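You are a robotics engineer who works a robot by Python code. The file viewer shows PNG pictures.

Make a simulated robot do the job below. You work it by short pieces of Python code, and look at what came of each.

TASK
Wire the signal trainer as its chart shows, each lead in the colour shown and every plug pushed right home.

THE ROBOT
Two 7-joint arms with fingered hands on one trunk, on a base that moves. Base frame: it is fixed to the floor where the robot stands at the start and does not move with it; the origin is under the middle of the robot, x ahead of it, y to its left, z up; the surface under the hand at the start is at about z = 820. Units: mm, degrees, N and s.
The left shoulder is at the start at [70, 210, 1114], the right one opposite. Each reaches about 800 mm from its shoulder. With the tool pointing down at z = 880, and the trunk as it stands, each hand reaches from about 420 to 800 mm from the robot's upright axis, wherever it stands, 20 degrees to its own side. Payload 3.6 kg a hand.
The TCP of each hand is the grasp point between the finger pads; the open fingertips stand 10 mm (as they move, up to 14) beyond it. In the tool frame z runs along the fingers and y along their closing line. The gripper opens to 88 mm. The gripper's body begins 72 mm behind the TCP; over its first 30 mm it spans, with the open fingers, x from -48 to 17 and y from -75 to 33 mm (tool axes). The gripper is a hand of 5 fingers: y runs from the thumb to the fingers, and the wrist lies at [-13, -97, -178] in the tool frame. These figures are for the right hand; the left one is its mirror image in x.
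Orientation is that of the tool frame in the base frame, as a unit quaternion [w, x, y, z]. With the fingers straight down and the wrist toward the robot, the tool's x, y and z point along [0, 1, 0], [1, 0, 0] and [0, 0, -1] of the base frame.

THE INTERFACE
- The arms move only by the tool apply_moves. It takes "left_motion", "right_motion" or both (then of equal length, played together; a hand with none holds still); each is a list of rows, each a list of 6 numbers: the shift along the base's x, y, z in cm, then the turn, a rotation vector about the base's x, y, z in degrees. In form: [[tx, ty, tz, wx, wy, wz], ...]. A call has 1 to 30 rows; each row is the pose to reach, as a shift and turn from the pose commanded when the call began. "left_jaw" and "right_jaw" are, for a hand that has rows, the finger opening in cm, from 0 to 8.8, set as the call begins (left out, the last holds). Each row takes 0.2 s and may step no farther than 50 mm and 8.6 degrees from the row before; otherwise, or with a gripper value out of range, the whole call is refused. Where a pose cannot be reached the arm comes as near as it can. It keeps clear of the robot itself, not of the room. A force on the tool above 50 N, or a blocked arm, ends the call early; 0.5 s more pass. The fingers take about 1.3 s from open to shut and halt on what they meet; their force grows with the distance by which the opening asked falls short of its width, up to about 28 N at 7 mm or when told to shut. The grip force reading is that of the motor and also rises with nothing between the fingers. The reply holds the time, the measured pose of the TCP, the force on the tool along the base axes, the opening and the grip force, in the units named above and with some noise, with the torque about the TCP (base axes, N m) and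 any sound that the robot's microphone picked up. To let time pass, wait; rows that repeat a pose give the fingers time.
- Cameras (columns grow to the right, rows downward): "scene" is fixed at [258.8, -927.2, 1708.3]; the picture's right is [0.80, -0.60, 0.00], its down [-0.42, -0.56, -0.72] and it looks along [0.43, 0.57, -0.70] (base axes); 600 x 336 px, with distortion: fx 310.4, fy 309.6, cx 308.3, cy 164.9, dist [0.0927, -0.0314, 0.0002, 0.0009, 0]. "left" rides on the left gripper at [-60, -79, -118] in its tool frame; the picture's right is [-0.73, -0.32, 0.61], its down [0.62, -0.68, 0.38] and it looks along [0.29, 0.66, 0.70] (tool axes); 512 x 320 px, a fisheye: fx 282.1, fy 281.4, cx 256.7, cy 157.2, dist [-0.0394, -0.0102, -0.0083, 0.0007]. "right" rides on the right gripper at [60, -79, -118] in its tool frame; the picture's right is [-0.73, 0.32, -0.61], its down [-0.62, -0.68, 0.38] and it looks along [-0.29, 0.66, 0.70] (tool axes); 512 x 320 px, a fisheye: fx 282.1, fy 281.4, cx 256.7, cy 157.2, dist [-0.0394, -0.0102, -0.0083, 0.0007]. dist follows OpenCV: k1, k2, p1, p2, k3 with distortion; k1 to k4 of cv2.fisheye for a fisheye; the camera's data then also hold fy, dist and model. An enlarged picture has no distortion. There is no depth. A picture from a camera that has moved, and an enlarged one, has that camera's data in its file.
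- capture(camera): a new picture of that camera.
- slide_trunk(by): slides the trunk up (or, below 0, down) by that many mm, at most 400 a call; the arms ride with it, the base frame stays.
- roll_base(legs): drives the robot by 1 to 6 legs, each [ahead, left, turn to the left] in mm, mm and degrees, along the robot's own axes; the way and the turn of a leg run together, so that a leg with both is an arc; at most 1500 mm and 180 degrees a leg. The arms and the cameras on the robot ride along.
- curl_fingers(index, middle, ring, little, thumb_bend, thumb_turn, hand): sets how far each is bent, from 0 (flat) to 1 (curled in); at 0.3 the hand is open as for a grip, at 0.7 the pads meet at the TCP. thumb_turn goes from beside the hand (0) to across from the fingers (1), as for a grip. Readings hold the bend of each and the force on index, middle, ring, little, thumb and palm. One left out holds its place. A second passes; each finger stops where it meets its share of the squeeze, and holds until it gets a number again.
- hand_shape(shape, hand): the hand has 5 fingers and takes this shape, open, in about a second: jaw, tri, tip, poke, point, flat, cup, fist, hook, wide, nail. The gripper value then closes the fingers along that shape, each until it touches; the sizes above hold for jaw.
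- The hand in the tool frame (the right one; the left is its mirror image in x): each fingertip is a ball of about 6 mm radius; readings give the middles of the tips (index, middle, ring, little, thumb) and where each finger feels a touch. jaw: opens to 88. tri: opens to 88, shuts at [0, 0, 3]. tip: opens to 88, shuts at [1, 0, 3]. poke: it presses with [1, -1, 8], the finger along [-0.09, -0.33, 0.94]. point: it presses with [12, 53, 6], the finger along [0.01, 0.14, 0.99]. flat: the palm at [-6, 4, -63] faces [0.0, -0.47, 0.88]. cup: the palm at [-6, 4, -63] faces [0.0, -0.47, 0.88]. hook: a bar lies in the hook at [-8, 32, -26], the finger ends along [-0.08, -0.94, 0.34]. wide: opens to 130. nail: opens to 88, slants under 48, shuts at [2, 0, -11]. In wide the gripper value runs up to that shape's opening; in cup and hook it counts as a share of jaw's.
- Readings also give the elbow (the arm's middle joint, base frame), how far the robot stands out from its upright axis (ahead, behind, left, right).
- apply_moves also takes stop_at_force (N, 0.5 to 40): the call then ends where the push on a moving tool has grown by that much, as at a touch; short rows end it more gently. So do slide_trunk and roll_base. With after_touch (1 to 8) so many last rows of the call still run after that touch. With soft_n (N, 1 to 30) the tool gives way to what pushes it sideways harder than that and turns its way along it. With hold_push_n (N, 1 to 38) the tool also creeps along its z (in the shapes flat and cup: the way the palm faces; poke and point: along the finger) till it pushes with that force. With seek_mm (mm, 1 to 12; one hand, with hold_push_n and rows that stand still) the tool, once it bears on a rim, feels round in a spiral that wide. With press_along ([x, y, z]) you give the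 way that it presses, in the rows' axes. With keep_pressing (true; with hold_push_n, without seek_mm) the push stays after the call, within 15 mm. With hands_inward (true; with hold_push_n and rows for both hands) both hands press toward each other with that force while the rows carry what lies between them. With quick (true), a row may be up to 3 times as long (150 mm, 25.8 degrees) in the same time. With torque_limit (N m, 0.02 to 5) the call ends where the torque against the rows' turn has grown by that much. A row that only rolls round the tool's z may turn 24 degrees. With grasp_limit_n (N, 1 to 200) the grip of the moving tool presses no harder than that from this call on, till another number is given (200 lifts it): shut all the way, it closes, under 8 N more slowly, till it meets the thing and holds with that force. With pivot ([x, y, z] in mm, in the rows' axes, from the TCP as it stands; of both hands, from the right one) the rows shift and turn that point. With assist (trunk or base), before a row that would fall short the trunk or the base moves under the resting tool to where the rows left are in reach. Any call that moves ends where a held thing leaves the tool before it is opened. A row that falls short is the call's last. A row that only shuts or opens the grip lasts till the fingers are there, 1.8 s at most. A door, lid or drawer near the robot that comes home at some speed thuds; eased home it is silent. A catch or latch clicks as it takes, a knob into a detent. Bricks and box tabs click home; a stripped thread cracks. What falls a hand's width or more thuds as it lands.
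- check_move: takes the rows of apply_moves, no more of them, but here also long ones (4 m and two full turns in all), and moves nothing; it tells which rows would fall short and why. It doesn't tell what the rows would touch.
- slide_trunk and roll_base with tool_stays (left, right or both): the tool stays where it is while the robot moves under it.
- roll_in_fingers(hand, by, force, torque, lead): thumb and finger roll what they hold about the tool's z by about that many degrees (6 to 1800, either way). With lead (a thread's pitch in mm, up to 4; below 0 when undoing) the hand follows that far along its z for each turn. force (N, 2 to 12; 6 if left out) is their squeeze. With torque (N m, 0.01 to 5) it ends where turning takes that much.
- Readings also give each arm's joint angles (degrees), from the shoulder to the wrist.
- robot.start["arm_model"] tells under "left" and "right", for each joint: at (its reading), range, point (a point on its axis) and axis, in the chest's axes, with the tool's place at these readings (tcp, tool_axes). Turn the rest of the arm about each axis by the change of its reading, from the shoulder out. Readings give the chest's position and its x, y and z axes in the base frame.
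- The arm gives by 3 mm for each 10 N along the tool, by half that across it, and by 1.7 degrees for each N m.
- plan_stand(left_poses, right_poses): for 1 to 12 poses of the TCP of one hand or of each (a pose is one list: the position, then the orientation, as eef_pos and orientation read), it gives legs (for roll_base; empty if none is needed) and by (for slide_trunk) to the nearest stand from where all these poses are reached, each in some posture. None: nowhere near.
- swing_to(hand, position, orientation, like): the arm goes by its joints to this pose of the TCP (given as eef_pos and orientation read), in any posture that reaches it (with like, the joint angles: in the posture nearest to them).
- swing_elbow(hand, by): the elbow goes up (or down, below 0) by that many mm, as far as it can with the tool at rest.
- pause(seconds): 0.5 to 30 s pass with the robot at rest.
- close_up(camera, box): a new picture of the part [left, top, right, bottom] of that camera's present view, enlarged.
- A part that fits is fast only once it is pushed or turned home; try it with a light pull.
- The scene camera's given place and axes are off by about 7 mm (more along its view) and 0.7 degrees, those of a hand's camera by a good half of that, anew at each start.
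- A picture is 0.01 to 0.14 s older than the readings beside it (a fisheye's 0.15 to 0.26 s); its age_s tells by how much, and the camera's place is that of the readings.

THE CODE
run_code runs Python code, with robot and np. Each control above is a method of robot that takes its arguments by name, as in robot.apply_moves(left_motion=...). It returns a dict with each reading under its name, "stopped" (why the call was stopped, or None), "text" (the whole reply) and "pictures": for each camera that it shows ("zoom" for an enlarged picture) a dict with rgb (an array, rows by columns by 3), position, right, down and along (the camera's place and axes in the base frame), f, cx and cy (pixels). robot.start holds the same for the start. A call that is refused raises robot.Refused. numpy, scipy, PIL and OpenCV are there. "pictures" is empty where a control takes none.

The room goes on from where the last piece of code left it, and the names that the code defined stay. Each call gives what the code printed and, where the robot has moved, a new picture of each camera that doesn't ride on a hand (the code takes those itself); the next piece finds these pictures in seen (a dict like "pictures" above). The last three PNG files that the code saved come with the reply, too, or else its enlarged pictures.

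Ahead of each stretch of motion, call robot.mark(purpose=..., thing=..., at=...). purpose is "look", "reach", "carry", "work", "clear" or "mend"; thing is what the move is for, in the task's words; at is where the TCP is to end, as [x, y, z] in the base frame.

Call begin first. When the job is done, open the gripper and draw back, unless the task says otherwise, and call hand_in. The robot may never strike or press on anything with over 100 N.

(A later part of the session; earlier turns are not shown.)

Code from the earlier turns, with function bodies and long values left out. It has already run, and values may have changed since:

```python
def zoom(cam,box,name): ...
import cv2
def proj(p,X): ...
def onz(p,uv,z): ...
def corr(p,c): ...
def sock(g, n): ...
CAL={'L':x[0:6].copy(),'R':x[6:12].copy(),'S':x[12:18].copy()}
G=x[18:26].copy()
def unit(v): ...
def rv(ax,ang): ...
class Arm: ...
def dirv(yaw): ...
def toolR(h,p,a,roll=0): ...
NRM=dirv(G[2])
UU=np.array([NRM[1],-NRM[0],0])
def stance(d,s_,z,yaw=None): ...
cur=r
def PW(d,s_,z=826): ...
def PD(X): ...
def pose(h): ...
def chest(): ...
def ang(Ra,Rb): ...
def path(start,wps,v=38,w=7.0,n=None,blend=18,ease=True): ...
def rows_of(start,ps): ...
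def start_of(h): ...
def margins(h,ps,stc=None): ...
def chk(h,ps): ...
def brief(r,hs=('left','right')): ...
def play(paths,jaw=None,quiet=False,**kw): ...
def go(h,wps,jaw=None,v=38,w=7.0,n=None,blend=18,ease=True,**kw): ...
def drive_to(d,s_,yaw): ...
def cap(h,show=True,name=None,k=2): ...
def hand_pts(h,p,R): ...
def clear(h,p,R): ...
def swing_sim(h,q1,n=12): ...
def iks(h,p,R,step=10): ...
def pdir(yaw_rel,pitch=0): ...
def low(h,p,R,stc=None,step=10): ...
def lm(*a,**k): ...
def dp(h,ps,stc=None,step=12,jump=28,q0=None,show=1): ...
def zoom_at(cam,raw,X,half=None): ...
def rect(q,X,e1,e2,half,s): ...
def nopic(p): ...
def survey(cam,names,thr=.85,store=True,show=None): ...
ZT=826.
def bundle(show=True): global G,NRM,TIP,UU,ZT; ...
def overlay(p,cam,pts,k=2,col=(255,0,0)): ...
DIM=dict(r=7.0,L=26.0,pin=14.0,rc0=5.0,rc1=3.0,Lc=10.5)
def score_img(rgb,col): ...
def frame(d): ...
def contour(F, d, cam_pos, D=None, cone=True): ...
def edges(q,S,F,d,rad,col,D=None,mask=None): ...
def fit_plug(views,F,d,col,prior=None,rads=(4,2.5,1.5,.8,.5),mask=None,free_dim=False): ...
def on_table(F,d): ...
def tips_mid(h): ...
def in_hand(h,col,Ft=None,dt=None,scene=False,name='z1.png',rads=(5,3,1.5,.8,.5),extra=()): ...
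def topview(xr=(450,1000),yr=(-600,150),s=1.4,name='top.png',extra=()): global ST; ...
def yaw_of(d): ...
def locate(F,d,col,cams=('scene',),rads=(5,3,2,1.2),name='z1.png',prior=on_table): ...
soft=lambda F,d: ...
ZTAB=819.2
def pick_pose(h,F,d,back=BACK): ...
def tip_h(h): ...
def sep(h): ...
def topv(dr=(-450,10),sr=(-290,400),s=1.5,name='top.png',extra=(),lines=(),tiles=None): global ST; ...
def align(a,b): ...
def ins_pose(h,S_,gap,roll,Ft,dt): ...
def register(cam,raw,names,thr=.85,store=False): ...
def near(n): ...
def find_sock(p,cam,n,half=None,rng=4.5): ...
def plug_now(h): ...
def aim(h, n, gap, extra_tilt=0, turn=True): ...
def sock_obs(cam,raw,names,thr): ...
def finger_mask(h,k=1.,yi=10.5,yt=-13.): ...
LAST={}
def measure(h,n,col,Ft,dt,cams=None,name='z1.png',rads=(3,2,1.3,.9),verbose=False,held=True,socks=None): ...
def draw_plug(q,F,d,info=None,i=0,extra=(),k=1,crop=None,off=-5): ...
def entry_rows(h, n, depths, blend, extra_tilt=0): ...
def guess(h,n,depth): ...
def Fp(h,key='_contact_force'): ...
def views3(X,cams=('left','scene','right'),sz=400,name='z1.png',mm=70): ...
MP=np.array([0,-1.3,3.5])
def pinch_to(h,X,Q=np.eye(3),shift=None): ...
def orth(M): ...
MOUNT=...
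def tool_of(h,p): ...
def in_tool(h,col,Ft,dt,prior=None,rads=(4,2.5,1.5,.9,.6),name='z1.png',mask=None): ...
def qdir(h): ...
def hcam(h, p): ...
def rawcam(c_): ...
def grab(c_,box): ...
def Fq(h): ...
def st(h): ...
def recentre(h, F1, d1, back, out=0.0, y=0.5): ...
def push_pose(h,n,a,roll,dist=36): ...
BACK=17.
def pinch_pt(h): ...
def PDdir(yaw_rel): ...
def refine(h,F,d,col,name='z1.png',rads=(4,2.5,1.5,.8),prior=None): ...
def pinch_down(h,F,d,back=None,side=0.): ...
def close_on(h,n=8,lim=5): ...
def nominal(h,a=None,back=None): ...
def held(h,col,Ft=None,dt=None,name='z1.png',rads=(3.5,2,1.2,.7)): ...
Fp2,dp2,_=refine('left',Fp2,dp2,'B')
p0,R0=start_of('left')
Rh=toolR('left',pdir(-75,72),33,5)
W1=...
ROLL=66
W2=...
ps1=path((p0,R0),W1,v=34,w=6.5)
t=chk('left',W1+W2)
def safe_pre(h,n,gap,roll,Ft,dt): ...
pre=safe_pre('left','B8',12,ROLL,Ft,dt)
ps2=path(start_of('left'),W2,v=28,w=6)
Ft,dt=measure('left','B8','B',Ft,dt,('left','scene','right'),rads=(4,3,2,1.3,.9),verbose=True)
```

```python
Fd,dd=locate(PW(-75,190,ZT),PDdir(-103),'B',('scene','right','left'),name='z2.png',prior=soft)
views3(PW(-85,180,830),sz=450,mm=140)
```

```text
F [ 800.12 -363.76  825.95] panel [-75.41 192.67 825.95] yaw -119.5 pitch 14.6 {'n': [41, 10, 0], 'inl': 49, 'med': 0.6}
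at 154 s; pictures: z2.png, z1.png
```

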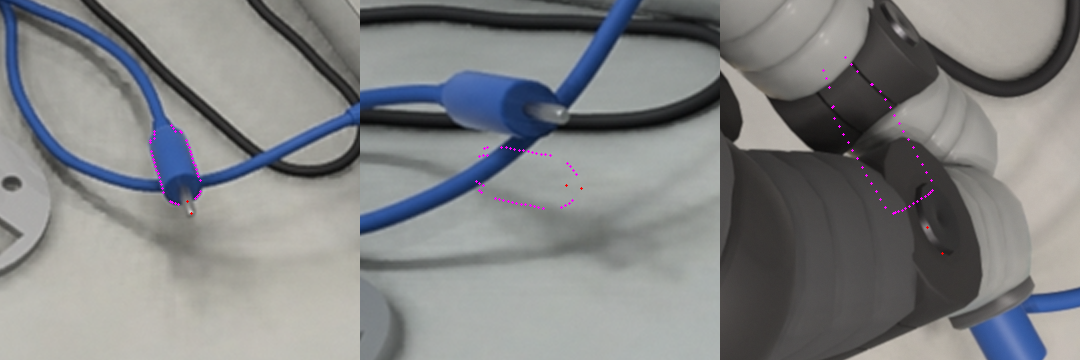

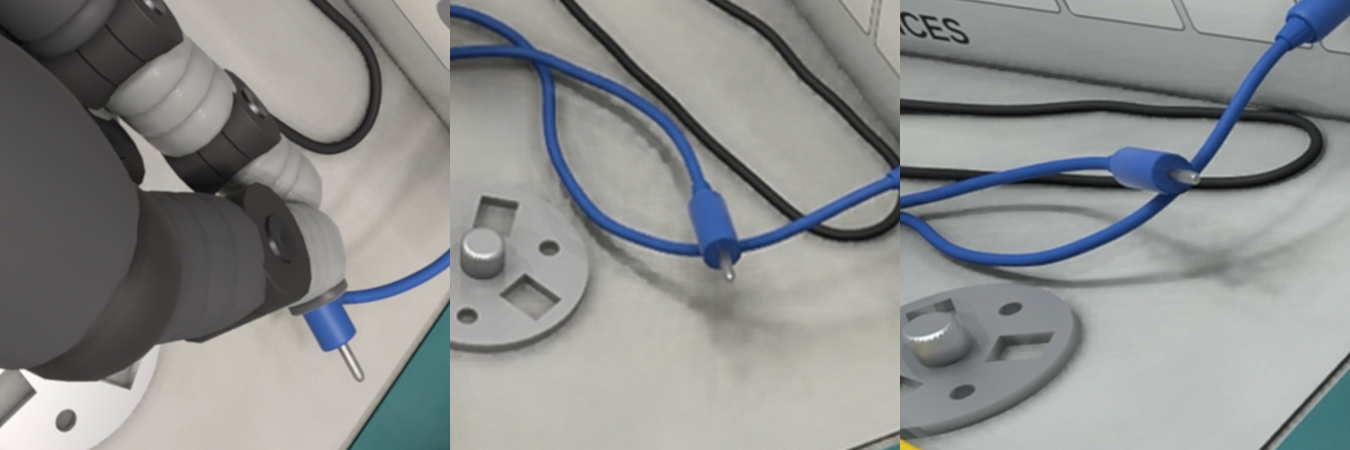

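```python
o=corr(rawcam('scene'),CAL['S'])['position'];Fi=Fd+(o-Fd)*(24/(o[2]-Fd[2]))
Fd,dd=locate(Fi,unit(dd*[1,1,0]),'B',('scene','right'),name=None,prior=None,rads=(7,5,3,2,1.2))
Fd,dd=locate(Fd,dd,'B',('scene','right','left'),name='z2.png',prior=None,rads=(2,1.2))
```

```text
F [ 780.62 -383.71  858.11] panel [-90.78 215.95 858.11] yaw -119.0 pitch 14.0 {'n': [41, 40], 'inl': 77, 'med': 0.9}
F [ 779.71 -385.47  859.58] panel [-91.35 217.85 859.58] yaw -118.4 pitch 15.2 {'n': [41, 39, 24], 'inl': 71, 'med': 1.36}
at 154 s; pictures: z2.png
```

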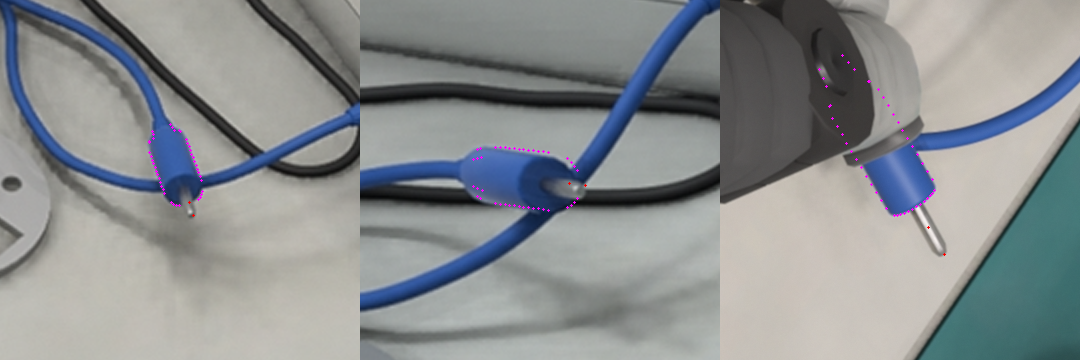

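```python
RR=toolR('left',dd,35);pp=Fd-dd*18.5-RR@MP;qw=RR@np.array([np.sin(np.radians(35)),0,np.cos(np.radians(35))])
robot.mark(purpose='mend',thing='second blue lead, first plug',at=pp.round(0).tolist())
W=[(pp-qw*55+[0,0,15],RR),(pp-qw*14,RR)];ps=path(start_of('left'),W);t=chk('left',ps);print(t[:60],[clear('left',*p) for p in ps[-4:]])
if t.startswith('every'):
    r=play({'left':ps},jaw={'left':22},quiet=True)
    pt,Rt=pose('left');F1,d1=in_tool('left','B',Rt.T@(Fd-pt),Rt.T@dd,mask=finger_mask('left',1,17,-18))
```

```text
every row is in reach
left fingertips at the last pose, as n [(95, 34), (77, 30), (52, 31), (40, 32)]
tilt 36.9 back 22.4 axis-pinch: y 3.4 out 15.1 dy -0.3 | world face [-86.3 218.3 857.7] dir 53.2 12.6 {'n': [34], 'inl': 31, 'med': 0.2} pic-read [0.25 0.03 0.08]
at 159 s; pictures: scene, z1.png
```

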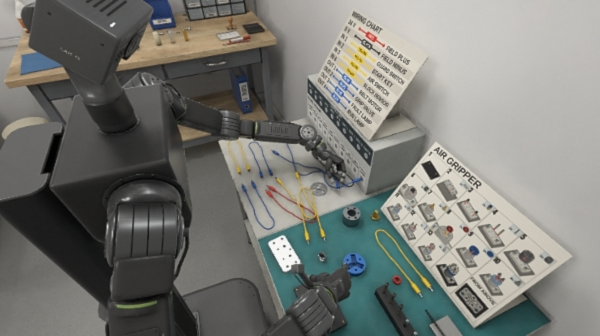

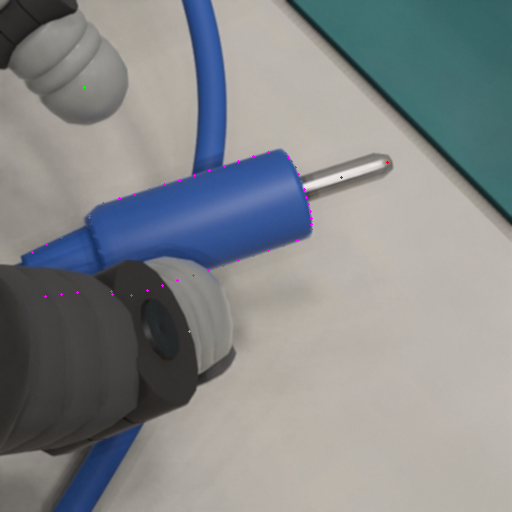

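```python
tg=recentre('left',F1,d1,20.5,0.3);p0,R0=start_of('left');Rt=pose('left')[1]
r=go('left',[tg],n=4,quiet=True);F1=F1-Rt.T@(tg[0]-p0)
F1,d1=in_tool('left','B',F1,d1,mask=finger_mask('left',1,17,-18))
```

```text
tilt 36.5 back 19.4 axis-pinch: y 0.1 out 1.9 dy -0.7 | world face [-88.  218.8 856.2] dir 53.0 13.1 {'n': [37], 'inl': 33, 'med': 0.24} pic-read [0.38 0.07 0.09]
at 160 s; pictures: scene, z1.png
```

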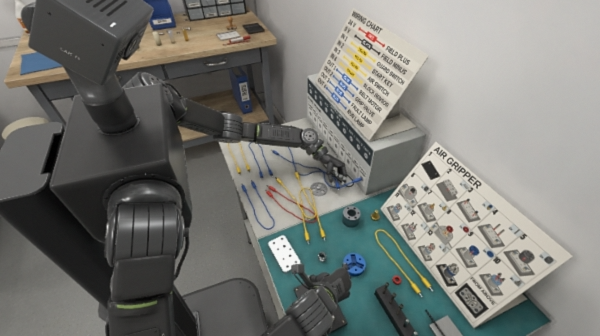

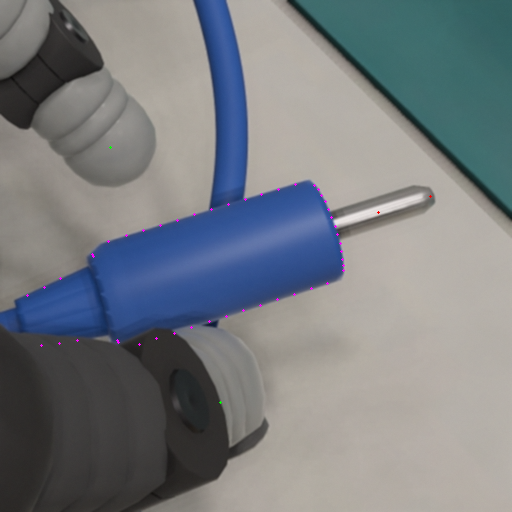

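```python
tg=recentre('left',F1,d1,19.4,-0.2,y=0.1)
r=play({'left':[tg]*7},jaw={'left':0},grasp_limit_n=5,quiet=True);st('left')
robot.mark(purpose='carry',thing='second blue lead, first plug to BELT MOTOR',at=(sock(G,'B8')-NRM*45).round(0).tolist())
p0,R0=start_of('left');r=play({'left':[(p0+[0,0,z]-UU*z*.4,R0) for z in (5,13,22)]},quiet=True);st('left')
Ft,dt=held('left','B',*nominal('left',36,19))
```

```text
t 161.9 F(n,q,y) [ 0.  -0.   0.1] ff [5.2, 5.0] grip 4.9 [[-1.9, 8.7, 4.4], [-0.3, -9.9, 1.9]] [[-0.3, 5.9, 3.9], [0.3, -6.7, 2.6]] [] 
t 163.1 F(n,q,y) [-0.3  0.8 -0.6] ff [5.1, 5.0] grip 5.1 [[-1.9, 8.7, 4.4], [-0.3, -9.9, 1.9]] [[-1.0, 5.8, 3.2], [0.4, -6.4, 2.9]] [] 
tilt 35.3 back 18.7 axis-pinch: y 3.3 out 1.7 dy -2.1 | world face [-83.2 212.6 876.8] dir 52.2 14.2 {'n': [31], 'inl': 27, 'med': 0.28} pic-read [ 0.24 -0.09  0.15]
at 163 s; pictures: scene, z1.png
```

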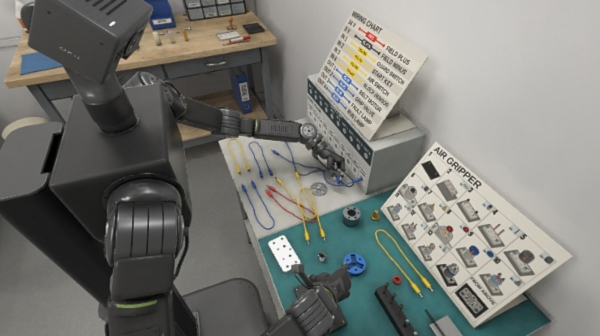

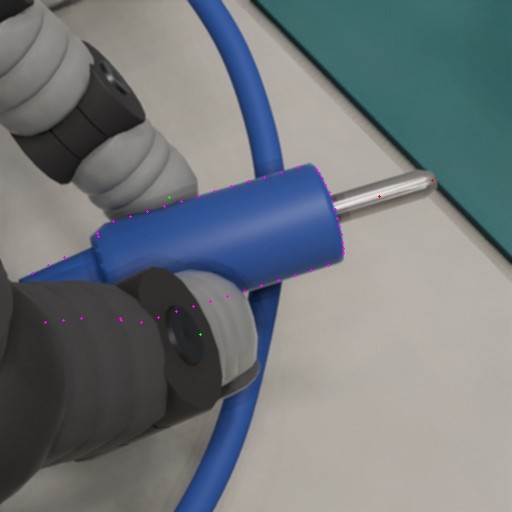

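```python
pre=safe_pre('left','B8',7,ROLL,Ft,dt)
W=[(PW(-85,185,892),toolR('left',pdir(-50,8),35,32)),(pre[0]-NRM*14+[0,0,5],pre[1]),pre];ps=path(start_of('left'),W,w=7.5);t=chk('left',ps);print(len(ps),t[:60],min(clear('left',*p)[1] for p in ps))
if t.startswith('every'):
    r=play({'left':ps},quiet=True);st('left');print(cur['left_joint angles'])
    Ft,dt=measure('left','B8','B',Ft,dt,('left','scene','right'),rads=(4,3,2,1.3,.9),verbose=True)
```

```text
cam clearance 58
18 every row is in reach
left fingertips at the last pose, as n 32
t 167.1 F(n,q,y) [-0.7 -0.4  0.4] ff [5.1, 5.1] grip 5.3 [[-2.2, 9.6, 4.0], [0.2, -10.6, 3.5]] [[-1.1, 5.4, 4.2], [0.4, -5.6, 2.9]] [] 
[29.1, 23.7, -30.9, 76.3, 41.4, -59.3, 143.1]
left B6 0.95(1.5,-2.4) B7 0.95(1.5,-2.7) B8 0.93(1.5,-2.9) B9 0.85(1.4,-3.1)
scene B6 0.97(0.1,0.1) B7 0.96(0.1,0.1) B8 0.97(0.1,0.1) T6 0.97(0.0,-0.1) T7 0.96(-0.0,0.0) T8 0.96(0.1,0.0) T9 0.96(0.0,-0.0)
right B8 0.97(0.8,-1.6) T6 0.97(0.7,-1.9) T7 0.96(0.8,-1.8) T8 0.97(0.9,-1.8) T9 0.97(1.0,-1.8)
tip-socket (n,right,up) [-7.98 -0.64  4.89] sd [0.09 0.13 0.16] dir (right,up) 3.5 3.6 face -21.6 tilt 36.8 back 17.1 off [-0.44  1.78 -0.24] shift [-2.19  1.85  1.31] [28, 39, 37] med 0.31
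at 167 s; pictures: scene, z1.png
```

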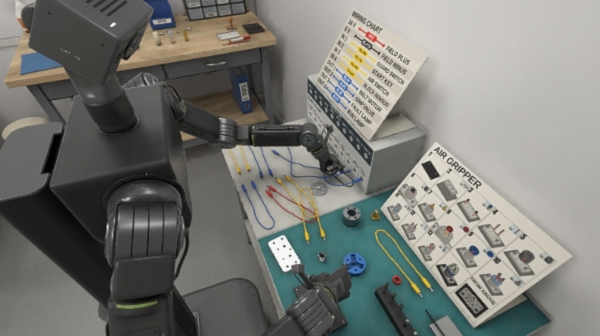

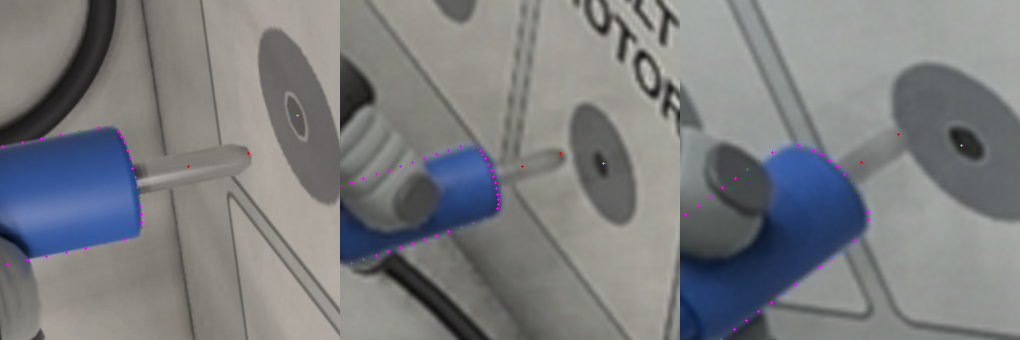

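```python
def aim(h,n,gap,extra_tilt=0):
    F,d=LAST['F'],LAST['d'];tip=F+d*DIM['pin'];pt,Rt=pose(h);pt=pt+LAST['shift'];pc,Rc_=start_of(h);sg=1 if h=='right' else -1
    Q=rv(Rt[:,1],np.radians(extra_tilt)*sg)@align(d,NRM)
    return pc+(sock(G,n)-NRM*gap+Q@(pt-tip)-pt),Q@Rc_
robot.mark(purpose='work',thing='blue plug into BELT MOTOR',at=(sock(G,'B8')-NRM*25).round(0).tolist())
r=go('left',[aim('left','B8',2.5)],n=2,quiet=True)
Ft,dt=measure('left','B8','B',Ft,dt,('left','scene','right'),verbose=True)
```

```text
left B7 0.89(2.6,-0.8) B8 0.84(2.6,-0.9) B9 0.82(2.7,-0.9)
scene B6 0.97(0.1,0.1) B7 0.95(0.1,0.2) B8 0.92(0.0,0.2) T6 0.96(0.0,-0.1) T7 0.96(-0.0,0.0) T8 0.96(0.1,0.0) T9 0.96(0.0,-0.0)
right B8 0.96(1.0,-1.5) T6 0.95(1.1,-1.7) T7 0.97(1.1,-1.7) T8 0.97(1.2,-1.7) T9 0.97(1.2,-1.7)
tip-socket (n,right,up) [-1.93 -1.08  0.66] sd [0.13 0.15 0.19] dir (right,up) 0.1 -1.1 face -15.6 tilt 37.1 back 17.6 off [-0.26  1.68 -0.08] shift [-2.8  -0.01  0.4 ] [28, 38, 37] med 0.21
at 168 s; pictures: scene, z1.png
```

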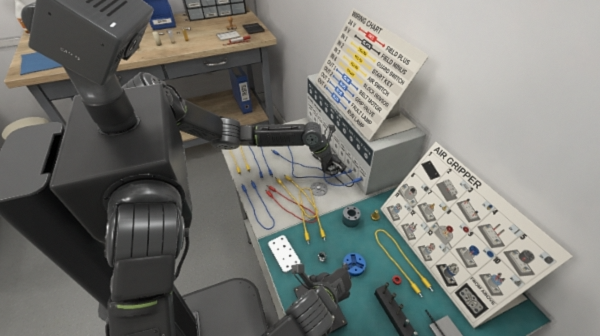

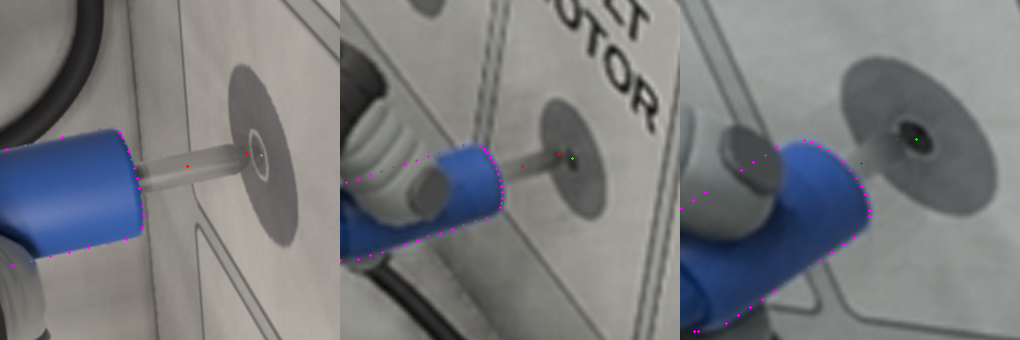

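```python
ps=entry_rows('left','B8',[-1.2,.5,2.5,4.5,6.5,8.5,10.5],[.5,1,1,1,1,1,1],0)
r=play({'left':ps},stop_at_force=5.5,quiet=True);st('left')
Ft,dt=measure('left','B8','B',Ft,dt,('left','scene','right'))
```

```text
t 169.9 F(n,q,y) [-3.7  0.1  1.5] ff [5.4, 5.2] grip 4.8 [[-0.8, 9.5, 3.2], [0.0, -11.1, 3.6]] [[0.3, 4.3, 3.4], [-0.3, -6.2, 3.0]] [] 
tip-socket (n,right,up) [ 6.99 -0.41  0.25] sd [0.13 0.16 0.2 ] dir (right,up) -1.0 0.8 face -6.7 tilt 35.3 back 16.1 off [-0.39  1.28 -0.27] shift [-2.39 -0.67  1.5 ] [27, 38, 38] med 0.26
at 170 s; pictures: scene, z1.png
```

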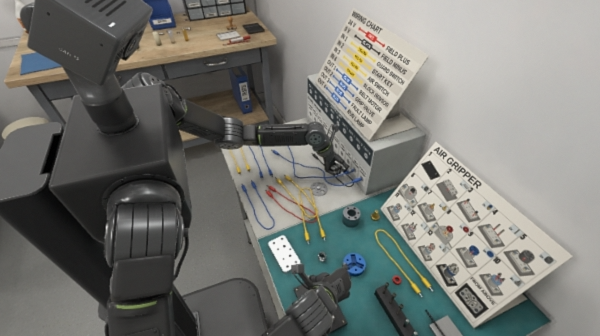

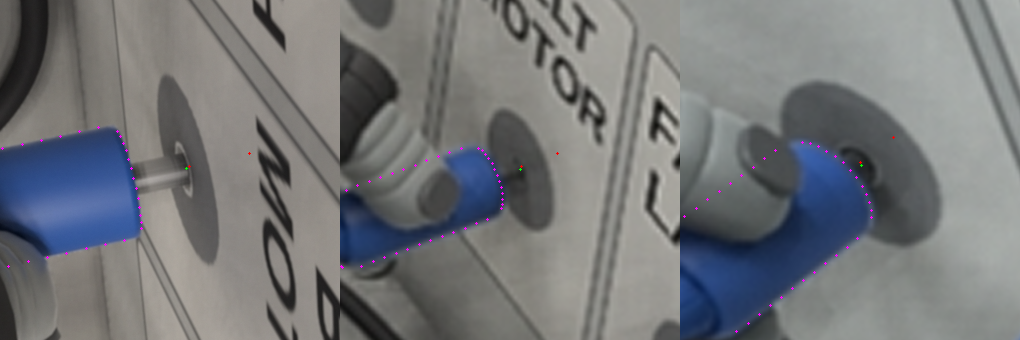

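```python
p1,R0=start_of('left');qv=qdir('left')
r=play({'left':[(p1+R0[:,1]*.5,R0)]*4},jaw={'left':0},grasp_limit_n=15,quiet=True);st('left')
for k in range(4):
    f=Fq('left');p1=p1+NRM*2.8+qv*np.clip(f[1]*.25,-1,1)+R0[:,1]*np.clip(f[2]*.25,-1,1)
    r=play({'left':[(p1,R0)]*2},quiet=True);st('left')
    if abs(Fq('left')[1])>4 or Fq('left')[0]<-15 or r['stopped']: break
Ft,dt=measure('left','B8','B',Ft,dt,('left','scene','right'),rads=(5,3,2,1.3,.9))
```

```text
t 170.8 F(n,q,y) [-5.  -0.6  1. ] ff [15.4, 15.8] grip 14.7 [[-0.8, 9.5, 3.2], [-0.4, -9.6, 2.0]] [[-0.1, 5.6, 2.7], [0.2, -5.9, 3.6]] [] 
t 171.4 F(n,q,y) [-6.5  0.1  1.2] ff [15.2, 15.9] grip 15.1 [[-0.8, 9.5, 3.2], [1.2, -8.9, 2.4]] [[0.9, 6.3, 3.8], [1.0, -5.5, 3.2]] [] 
t 172.0 F(n,q,y) [-10.5  -0.9   0.5] ff [14.9, 15.5] grip 15.1 [[-0.8, 9.5, 3.2], [1.2, -8.9, 2.4]] [[-0.3, 6.1, 2.2], [1.1, -5.0, 3.1]] [] 
t 172.6 F(n,q,y) [-12.2  -0.5   1.9] ff [14.7, 15.7] grip 14.1 [[-0.8, 9.5, 3.2], [1.6, -9.1, 2.4]] [[-0.5, 5.6, 3.3], [0.7, -6.7, 2.2]] [] 
t 173.4 F(n,q,y) [-11.1  -1.3  -0.6] ff [14.2, 16.6] grip 15.3 [[-0.8, 9.5, 3.2], [1.6, -9.1, 2.4]] [[-1.2, 5.9, 2.2], [1.1, -6.4, 1.8]] ['heard: snap'] 
tip-socket (n,right,up) [12.11 -0.4   0.15] sd [0.18 0.19 0.23] dir (right,up) 0.1 1.4 face -1.6 tilt 35.6 back 13.8 off [-0.34  2.19  0.04] shift [-1.48  0.15  0.79] [26, 38, 36] med 0.40
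at 173 s; pictures: scene, z1.png
```

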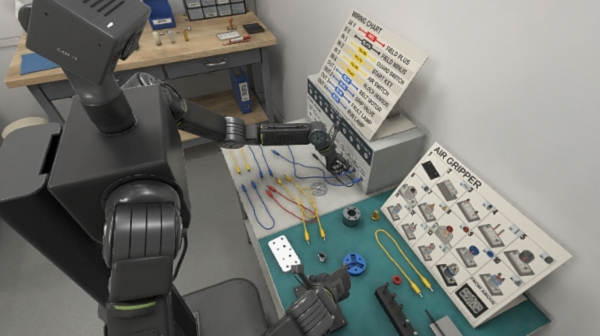

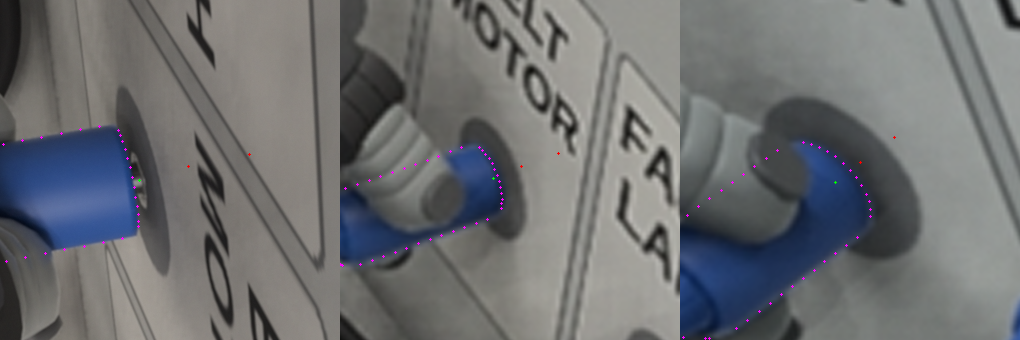

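```python
for k in range(2):
    f=Fq('left');p1=p1+NRM*2.+qv*np.clip(f[1]*.25,-1,1)+R0[:,1]*np.clip(f[2]*.25,-1,1)
    r=play({'left':[(p1,R0)]*2},quiet=True,jaw={'left':0},grasp_limit_n=20);st('left')
    if abs(Fq('left')[1])>4 or Fq('left')[0]<-15.5 or r['stopped']: break
Ft,dt=measure('left','B8','B',Ft,dt,('left','scene','right'))
```

```text
t 174.0 F(n,q,y) [-12.9  -0.5  -1.9] ff [17.8, 21.1] grip 19.8 [[-0.8, 9.5, 3.2], [1.1, -8.7, 2.4]] [[0.2, 5.3, 3.0], [0.9, -6.0, 2.2]] [] 
t 174.6 F(n,q,y) [-16.7   1.   -0.2] ff [17.8, 21.1] grip 20.1 [[-0.8, 9.5, 3.2], [1.1, -8.7, 2.4]] [[-0.3, 6.2, 2.9], [0.6, -4.8, 3.0]] [] 
tip-socket (n,right,up) [13.53 -0.41  0.08] sd [0.15 0.18 0.22] dir (right,up) 0.4 1.1 face -0.2 tilt 36.3 back 13.0 off [-0.14  1.9   0.26] shift [-1.9  -0.37 -0.05] [27, 38, 36] med 0.27
at 175 s; pictures: scene, z1.png
```

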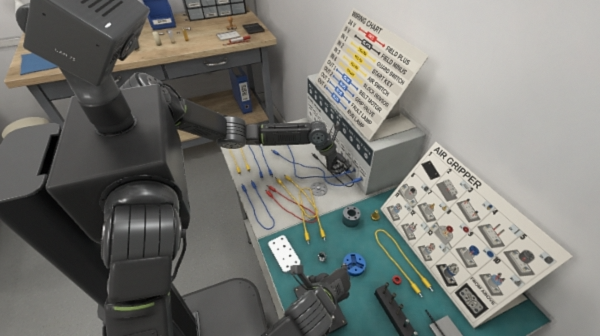

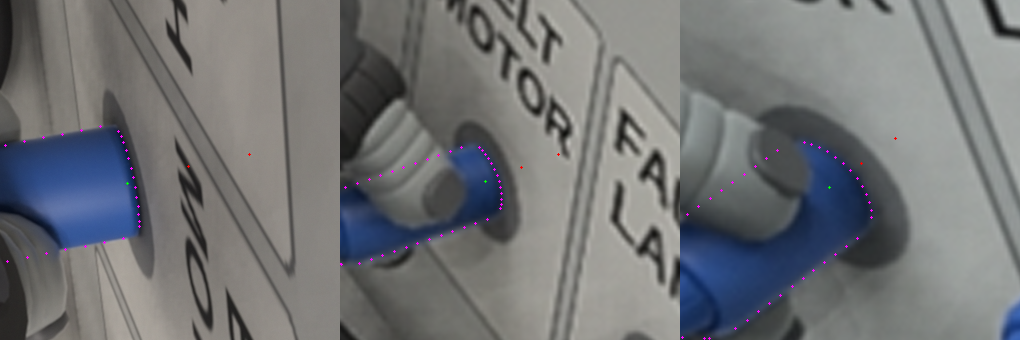

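```python
def pull_release(h,jaw=26):
    p0,R0=start_of(h);f=-Fq(h)[0];b=f/2.3+2.2
    r=play({h:[(p0-NRM*b*.55,R0),(p0-NRM*b,R0),(p0-NRM*b,R0)]},jaw={h:0},grasp_limit_n=8,quiet=True);f=np.array(cur[h+'_contact_force'])@NRM;print('pull %.1f N'%f,cur[h+'_finger forces'][::4])
    p0,R0=start_of(h);r=play({h:[(p0,R0)]*2},jaw={h:jaw},quiet=True)
robot.mark(purpose='work',thing='blue plug in BELT MOTOR, light pull',at=(sock(G,'B8')-NRM*17).round(0).tolist())
pull_release('left')
Ft,dt=measure('left','B8','B',*guess('left','B8',13.5),('left','scene','right'),held=False)
qS=corr(rawcam('scene'),CAL['S']);print('other bench edge',[onz(qS,uv,z).round(0) for uv in ((10,88),(275,45)) for z in (800,900)],'leg foot',onz(qS,(272,150),0).round(0),onz(qS,(264,128),0).round(0))
PK={'K':(PW(-84,-18),100),'Y2':(PW(-270,52),100),'R':(PW(-327,95),105),'B4':(PW(-363,30),93)}
out=[]
for d_ in (-720,-690):
  for s_ in (-200,-250,-300):
    for yw in (0,12):
      for z in (1280,1340):
        stc=stance(d_,s_,z,G[2]+yw);m=[]
        for F_,y_ in PK.values(): m+=[min(lm('right',F_-PDdir(y_)*17,toolR('right',PDdir(y_),a),stc=stc,step=20) for a in (2,35))]
        m+=[lm('right',sock(G,n)-NRM*17,toolR('right',NRM,35,ro),stc=stc,step=20) for n,ro in (('B1',66),('B3',60),('B5',45),('B6',45),('B9',45))]
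        out.append((min(m),d_,s_,yw,z,m))
for o in sorted(out,reverse=True)[:7]:print(o)
```

```text
pull -3.1 N [7.4, 10.2]
tip-socket (n,right,up) [13.51  0.07  0.31] sd [0.12 0.16 0.22] dir (right,up) 0.9 1.0 face -0.2 tilt 37.0 back 14.6 off [-0.06  0.74  0.1 ] shift [-0.8   0.45  0.4 ] [32, 37, 47] med 0.39
other bench edge [array([-137., 1172.,  800.]), array([-94., 942., 900.]), array([1277.,  889.,  800.]), array([1165.,  690.,  900.])] leg foot [1123.  795.   -0.] [1215. 1088.    0.]
(18, -690, -250, 12, 1280, [38, 32, 25, 19, 24, 28, 30, 36, 18])
(18, -720, -200, 12, 1280, [42, 34, 28, 18, 28, 30, 28, 31, 19])
(15, -690, -200, 12, 1280, [46, 29, 25, 15, 24, 24, 21, 30, 43])
(14, -690, -200, 0, 1280, [42, 34, 30, 19, 29, 30, 27, 32, 14])
(-1, -690, -200, 12, 1340, [37, 41, 32, 28, 35, 34, 29, 37, -1])
(-1, -690, -200, 0, 1340, [-1, 46, 37, 31, 23, 36, 37, 35, -1])
(-1, -690, -250, 12, 1340, [23, 37, 31, 27, 33, 35, 37, 45, -1])
at 178 s; pictures: scene, z1.png
```

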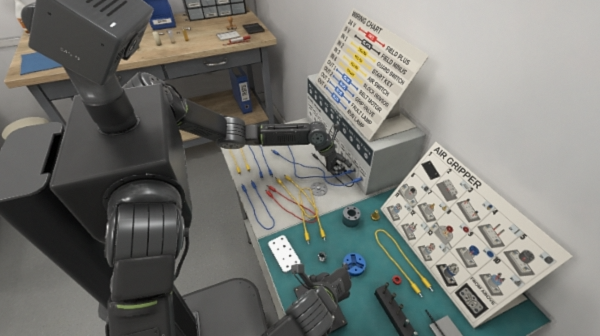

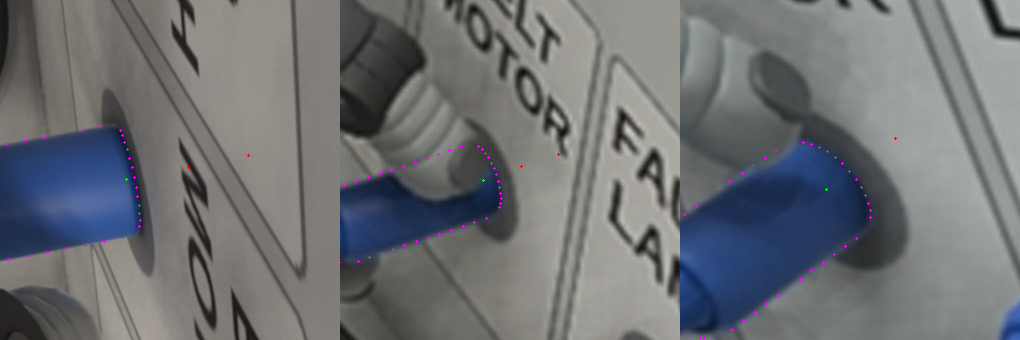

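```python
def watch_pose(h,cam_pos,target,stc,side=18,up=10):
    # tool pose whose camera stands at cam_pos and sees target beside the hand
    sg=1 if h=='left' else -1;best_=None;v=unit(target-cam_pos);c=unit([np.tan(np.radians(side))*sg,-np.tan(np.radians(up)),1])
    for ro in range(-40,41,10):
        r_=unit(np.cross(v,[0,0,1]));M=np.array([r_,np.cross(v,r_),v]).T;M=rv(v,np.radians(ro))@M@align(c,np.array([0,0,1.]));R=M@MOUNT[h][1].T;p=cam_pos-R@MOUNT[h][0]
        b=low(h,p,R,stc,15)
        if b and (best_ is None or b[0]>best_[0]): best_=(b[0],p,R,b[1],ro)
    return best_
stL=stance(-705,-215,1280,G[2]+10)
for cp in ((-400,-440,1030),(-370,-430,1050),(-350,-450,1040)):
    b=watch_pose('left',PW(*cp),PW(-20,-40,920),stL);print(cp,round(b[0]),PD(b[1]).round(0),b[3].round(0),b[4])
def rel_to(stc,p,R): return stc[1].T@(p-stc[0]),stc[1].T@R
def abs_of(rel): c,Rc=chest();return c+Rc@rel[0],Rc@rel[1]
PARK={'left':rel_to(stL,b[1],b[2])}
pk=abs_of(PARK['left']);print(PD(pk[0]))
p0,R0=start_of('left');qv=qdir('left')
W=[(p0-qv*28-NRM*14,R0),(p0-qv*55-NRM*60+[0,0,45],toolR('left',pdir(-20),35,45)),pk];ps=path((p0,R0),W);print(len(ps),chk('left',ps)[:60],[clear('left',*p) for p in ps[::4]])
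```

```text
(-400, -440, 1030) 37 [-299. -367.  939.] [ -6.  26. -12. 107.  86. -43.  -6.] -20
(-370, -430, 1050) 38 [-274. -357.  954.] [  5.  35. -26. 106.  85. -35.   5.] -20
(-350, -450, 1040) 46 [-257. -370.  946.] [ 15.  41. -37.  98. 106. -31. -10.] -20
[-201.43  234.63  942.9 ]
22 every row is in reach
left fingertips at the last pose, as n [(36, 16), (87, 56), (101, 79), (98, 101), (101, 127), (108, 146)]
at 178 s; pictures: scene
```

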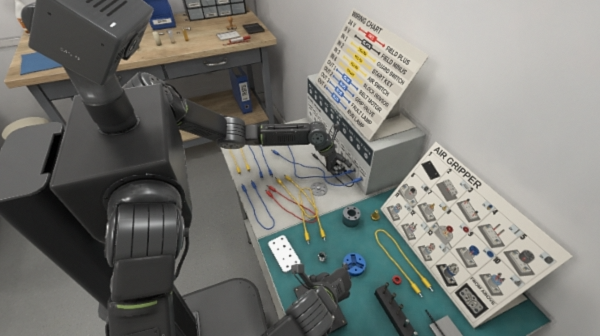

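```python
robot.mark(purpose='clear',thing='blue plug in BELT MOTOR',at=pk[0].round(0).tolist())
r=play({'left':ps},quiet=True);print(cur['left_joint angles'],cur['stopped'])
robot.mark(purpose='reach',thing='black lead',at=(stL[0]+stL[1]@[390,-230,-310]).round(0).tolist())
r=drive_to(-712,-215,10)
topv()
pl=cap('left',k=1.5)
```

```text
[69.0, 51.9, -114.5, 98.3, 55.1, 21.1, 69.7] None
leg [ -9.32 491.66] 14.28732641789105 -> [258.9, 164.7, -1.7] [-706.89 -223.77    0.  ] None [260.9, 157.8, 1278.6]
at 186 s; pictures: scene, top.png, left.png
```

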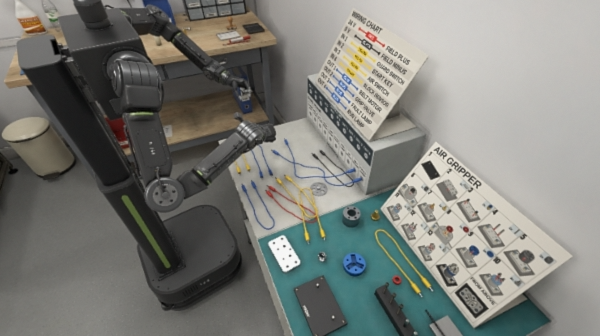

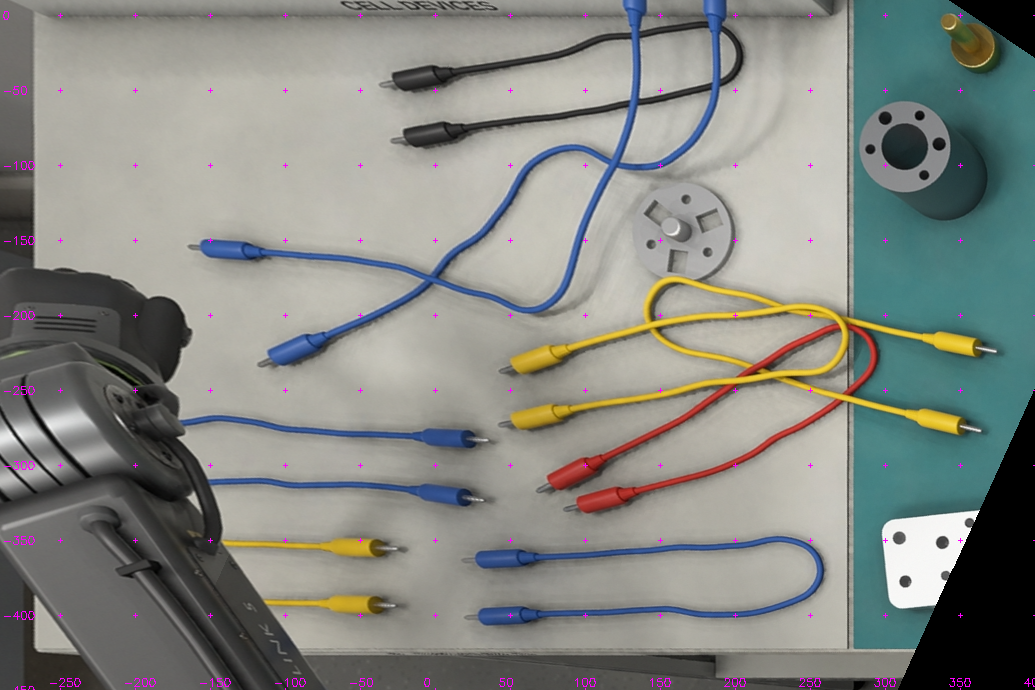

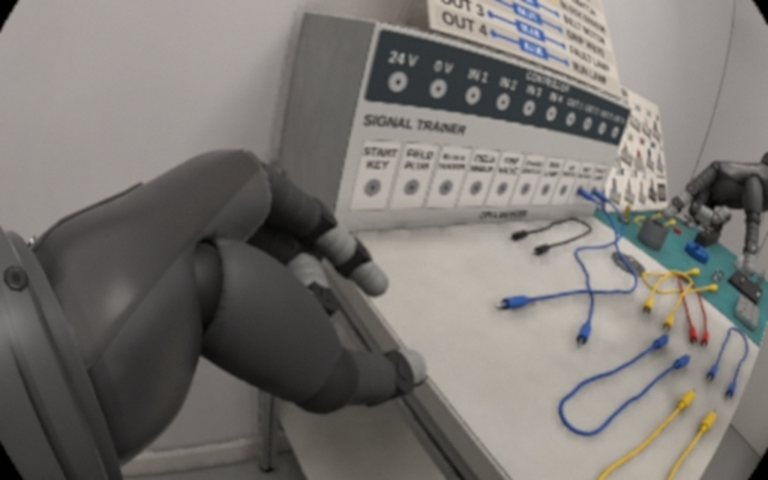

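```python
def pick_pose(h,F,d,back=None,a=2.):
    d=unit([d[0],d[1],0]);R=toolR(h,d,a);return np.array([F[0],F[1],ZTAB+6.8])-d*(back or BACK)-R@pinch_pt(h),R
BACK=18.
Fk,dk=locate(PW(-83,-20),PDdir(100),'K',('scene','left'),name='z2.png')
pp,RR=pick_pose('right',Fk,dk)
robot.mark(purpose='reach',thing='black lead, first plug',at=pp.round(0).tolist())
ps=path(start_of('right'),[(pp+[0,0,55]-NRM*15,RR),(pp+[0,0,12],RR)]);t=chk('right',ps);print(len(ps),t[:60],[clear('right',*p) for p in ps[-3:]])
if t.startswith('every'):
    r=play({'right':ps},jaw={'right':25},grasp_limit_n=5)
    Fk,dk,_=refine('right',Fk,dk,'K');print(cur['right_fingertips'][::4])
```

```text
F [ 832.17 -159.17  825.68] panel [-82.68 -14.28 825.68] yaw 89.1 pitch 0.3 {'n': [47, 42], 'inl': 56, 'med': 1.43}
9 every row is in reach
right fingertips at the last pose, as  [(60, 56), (38, 46), (27, 42)]
t 188.4 stopped=None
 right pos [831.5, -174.7, 843.1] F [-0.2, -0.1, 0.4] M [0.03, -0.02, 0.02] w 27.2 grip 0.1 q [21.8, 33.3, -20.3, 77.5, 32.8, -52.8, 10.9]
 >right joints allow a turn about the tool's z of: [60.0, -70.0]
moved by [-3.55  2.81  3.99] yaw 89.1 -> 87.7 pitch -4.3 {'n': [24], 'inl': 7, 'med': 2.78}
[[0.8, 19.2, 2.5], [0.2, -18.8, 2.2]]
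at 188 s; pictures: scene, z2.png, z1.png
```

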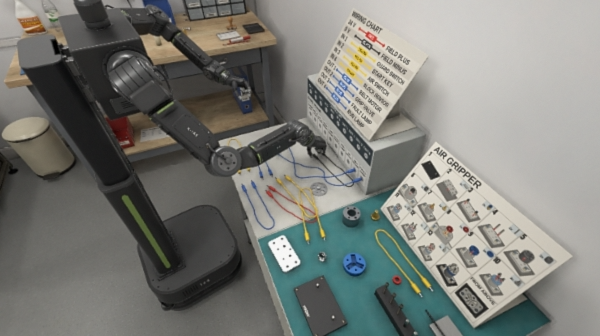

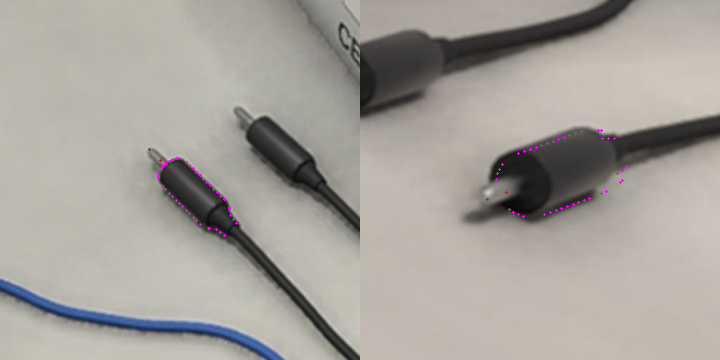

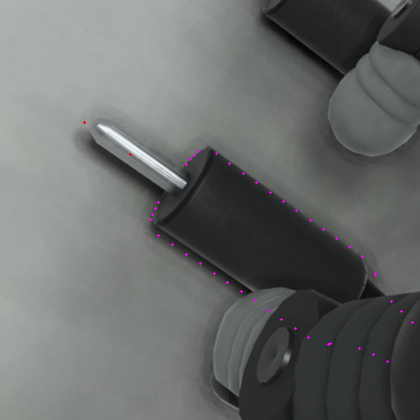

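```python
def score_img(rgb,col):
    a=cv2.GaussianBlur(rgb.astype(np.float32),(0,0),.7);R_,G_,B_=a[...,0],a[...,1],a[...,2]
    if col=='K': return -np.clip((R_+G_+B_)/3,45,KTH)*1.5
    return {'B':B_-R_,'Y':(R_+G_)/2-B_,'R':R_-(G_+B_)/2}[col]
KTH=80
raw=rawcam('right');z_=zoom_at('right',raw,Fk-dk*12,1.25);uv=proj(corr(z_,CAL['R']),Fk-dk*5)[0].astype(int);print(z_['rgb'].mean(2)[uv[1]-90:uv[1]+90:6,uv[0]].round(0))
F_,d_,_=refine('right',np.array([830.5,-159,826.]),dirv(89),'K',prior=on_table)
```

```text
[126. 124. 123. 117. 106.  50.  34.  27.  32.  42.  42.  45.  47.  45.  47.  47.  44.  42.  41.  38.  37.  36.  38.  49.  27.  49.  86. 103. 103.
 111.]
moved by [0.47 1.12 0.19] yaw 89.0 -> 90.0 pitch 0.1 {'n': [27], 'inl': 5, 'med': 2.99}
at 188 s; pictures: z1.png
```

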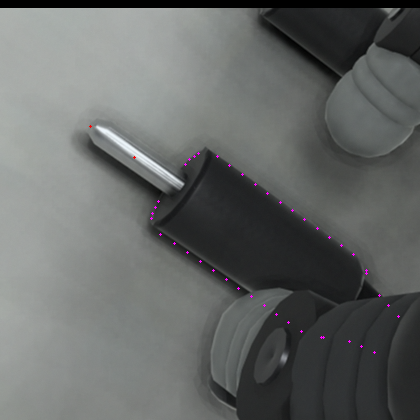

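```python
def pinch_down(h,F,d,back=None,side=0.):
    pp,RR=pick_pose(h,F,d,back or BACK);pp=pp+RR[:,1]*side;pt,Rt=pose(h);pc,Rc_=start_of(h);off=pc-pt;off[2]=0;z0=pt[2]-pp[2]
    Rn=RR@Rt.T@Rc_ if ang(RR,Rt)>2 else Rc_
    r=play({h:[(pp+off+[0,0,z],Rn) for z in [max(z0-4,7),4,2,0,-1.5,-3,-4.5]]},stop_at_force=3,quiet=True);print('tips',tip_h(h)[::4],[a for a in cur.get(h+'_touch',[]) if a],bool(r['stopped']))
    return r
def tilt_on_table(h,by=38,n=5):
    p0,R0=start_of(h);sg=1 if h=='right' else -1;ps=[]
    for k in range(1,n+1):
        a=np.radians(by*k/n);Q=rv(R0[:,1],a*sg);ps.append((p0+R0@MP-Q@R0@MP+[0,0,4*np.sin(a)+7.1*np.cos(a)-7.1],Q@R0))
    r=play({h:ps+[ps[-1]]},hold_push_n=1.5,press_along=[0,0,-1],quiet=True);st(h);print('tips',tip_h(h)[::4])
pinch_down('right',F_-d_*1,d_);close_on('right',7);tilt_on_table('right')
Ft,dt=held('right','K',*nominal('right',34,18))
```

```text
tips [9.3, 10.2] [[0.8, 5.6, 3.2], [1.8, -5.9, 1.7]] True
t 192.5 F(n,q,y) [0.4 3.3 0.5] ff [5.0, 2.5] grip 4.7 [[0.5, 9.8, 2.4], [0.8, -10.9, 1.4]] [[1.8, 7.8, 6.1], [0.1, -6.3, 2.4]] [] 
tips [8.4, 9.3]
t 194.4 F(n,q,y) [0.1 0.2 0.1] ff [1.1, 1.3] grip 3.1 [[1.6, 9.3, 2.8], [0.1, -10.8, 1.7]] [[-0.2, 5.5, 3.0], [0.2, -5.9, 2.9]] [] 
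tips [9.8, 9.7]
tilt 40.4 back 19.0 axis-pinch: y 2.8 out 5.0 dy -1.1 | world face [-80.9 -17.6 822.3] dir -56.1 -0.4 {'n': [27], 'inl': 22, 'med': 0.89} pic-read [ 0.1  -0.21  0.02]
at 194 s; pictures: scene, z1.png
```

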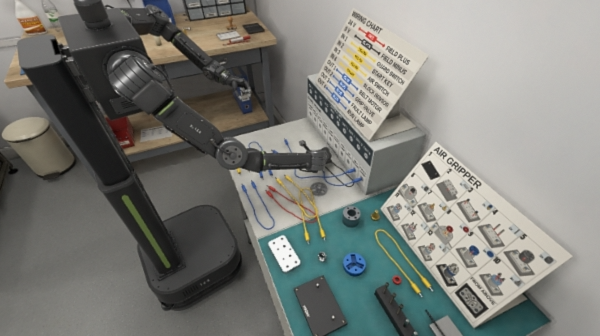

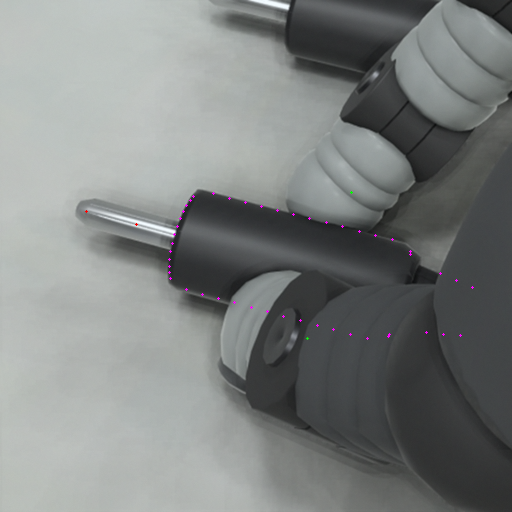

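```python
robot.mark(purpose='carry',thing='black lead, first plug to FIELD MINUS',at=(sock(G,'B3')-NRM*45).round(0).tolist())
p0,R0=start_of('right');r=play({'right':[(p0+[0,0,z]-UU*y,R0) for z,y in ((5,0),(13,2),(24,8),(33,18),(38,26))]},jaw={'right':0},grasp_limit_n=3.5,quiet=True);st('right')
KTH=95
Ft,dt=held('right','K',*nominal('right',38,19),name='z2.png')
Ft,dt=measure('right','B3','K',Ft,dt,('right','scene','left'),rads=(4,3,2,1.3,.9),verbose=True)
```

```text
t 195.9 F(n,q,y) [-0.5  0.4 -0.5] ff [1.5, 1.5] grip 2.8 [[1.1, 8.8, 2.8], [0.2, -9.4, 1.6]] [[0.0, 5.0, 4.4], [-0.5, -6.2, 2.7]] [] 
tilt 34.8 back 18.3 axis-pinch: y 2.6 out 5.7 dy -1.6 | world face [-80.8 -43.1 861.6] dir -55.8 4.9 {'n': [27], 'inl': 24, 'med': 0.62} pic-read [ 0.32 -0.12  0.17]
right B1 0.98(-3.8,-3.1) B2 0.98(-3.8,-3.1) B3 0.98(-4.0,-3.2)
scene B1 0.97(-0.0,0.1) B2 0.97(0.1,-0.0) B3 0.96(0.1,-0.0) B4 0.93(0.2,0.0) B5 0.96(0.0,0.1) T1 0.92(0.1,-0.2) T2 0.93(0.1,-0.1) T3 0.94(0.1,-0.2) T4 0.96(0.1,0.1) T5 0.96(-0.0,-0.0)
left B1 0.99(-1.7,-0.5) B2 0.99(-1.8,-0.4) B3 0.99(-1.8,-0.1) B4 0.99(-1.7,0.2) B5 0.99(-1.8,0.5) T1 0.98(-1.6,-0.3) T2 0.98(-1.6,-0.0) T3 0.99(-1.7,0.0) T4 0.97(-1.7,0.2) T5 0.99(-1.7,0.5)
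tip-socket (n,right,up) [-86.61  25.37  -9.53] sd [0.25 0.24 0.27] dir (right,up) -55.6 5.6 face -83.6 tilt 34.3 back 16.6 off [-1.12 -0.24  1.62] shift [ 0.08  4.69 -0.91] [26, 0, 32] med 1.23
at 196 s; pictures: scene, z2.png, z1.png
```

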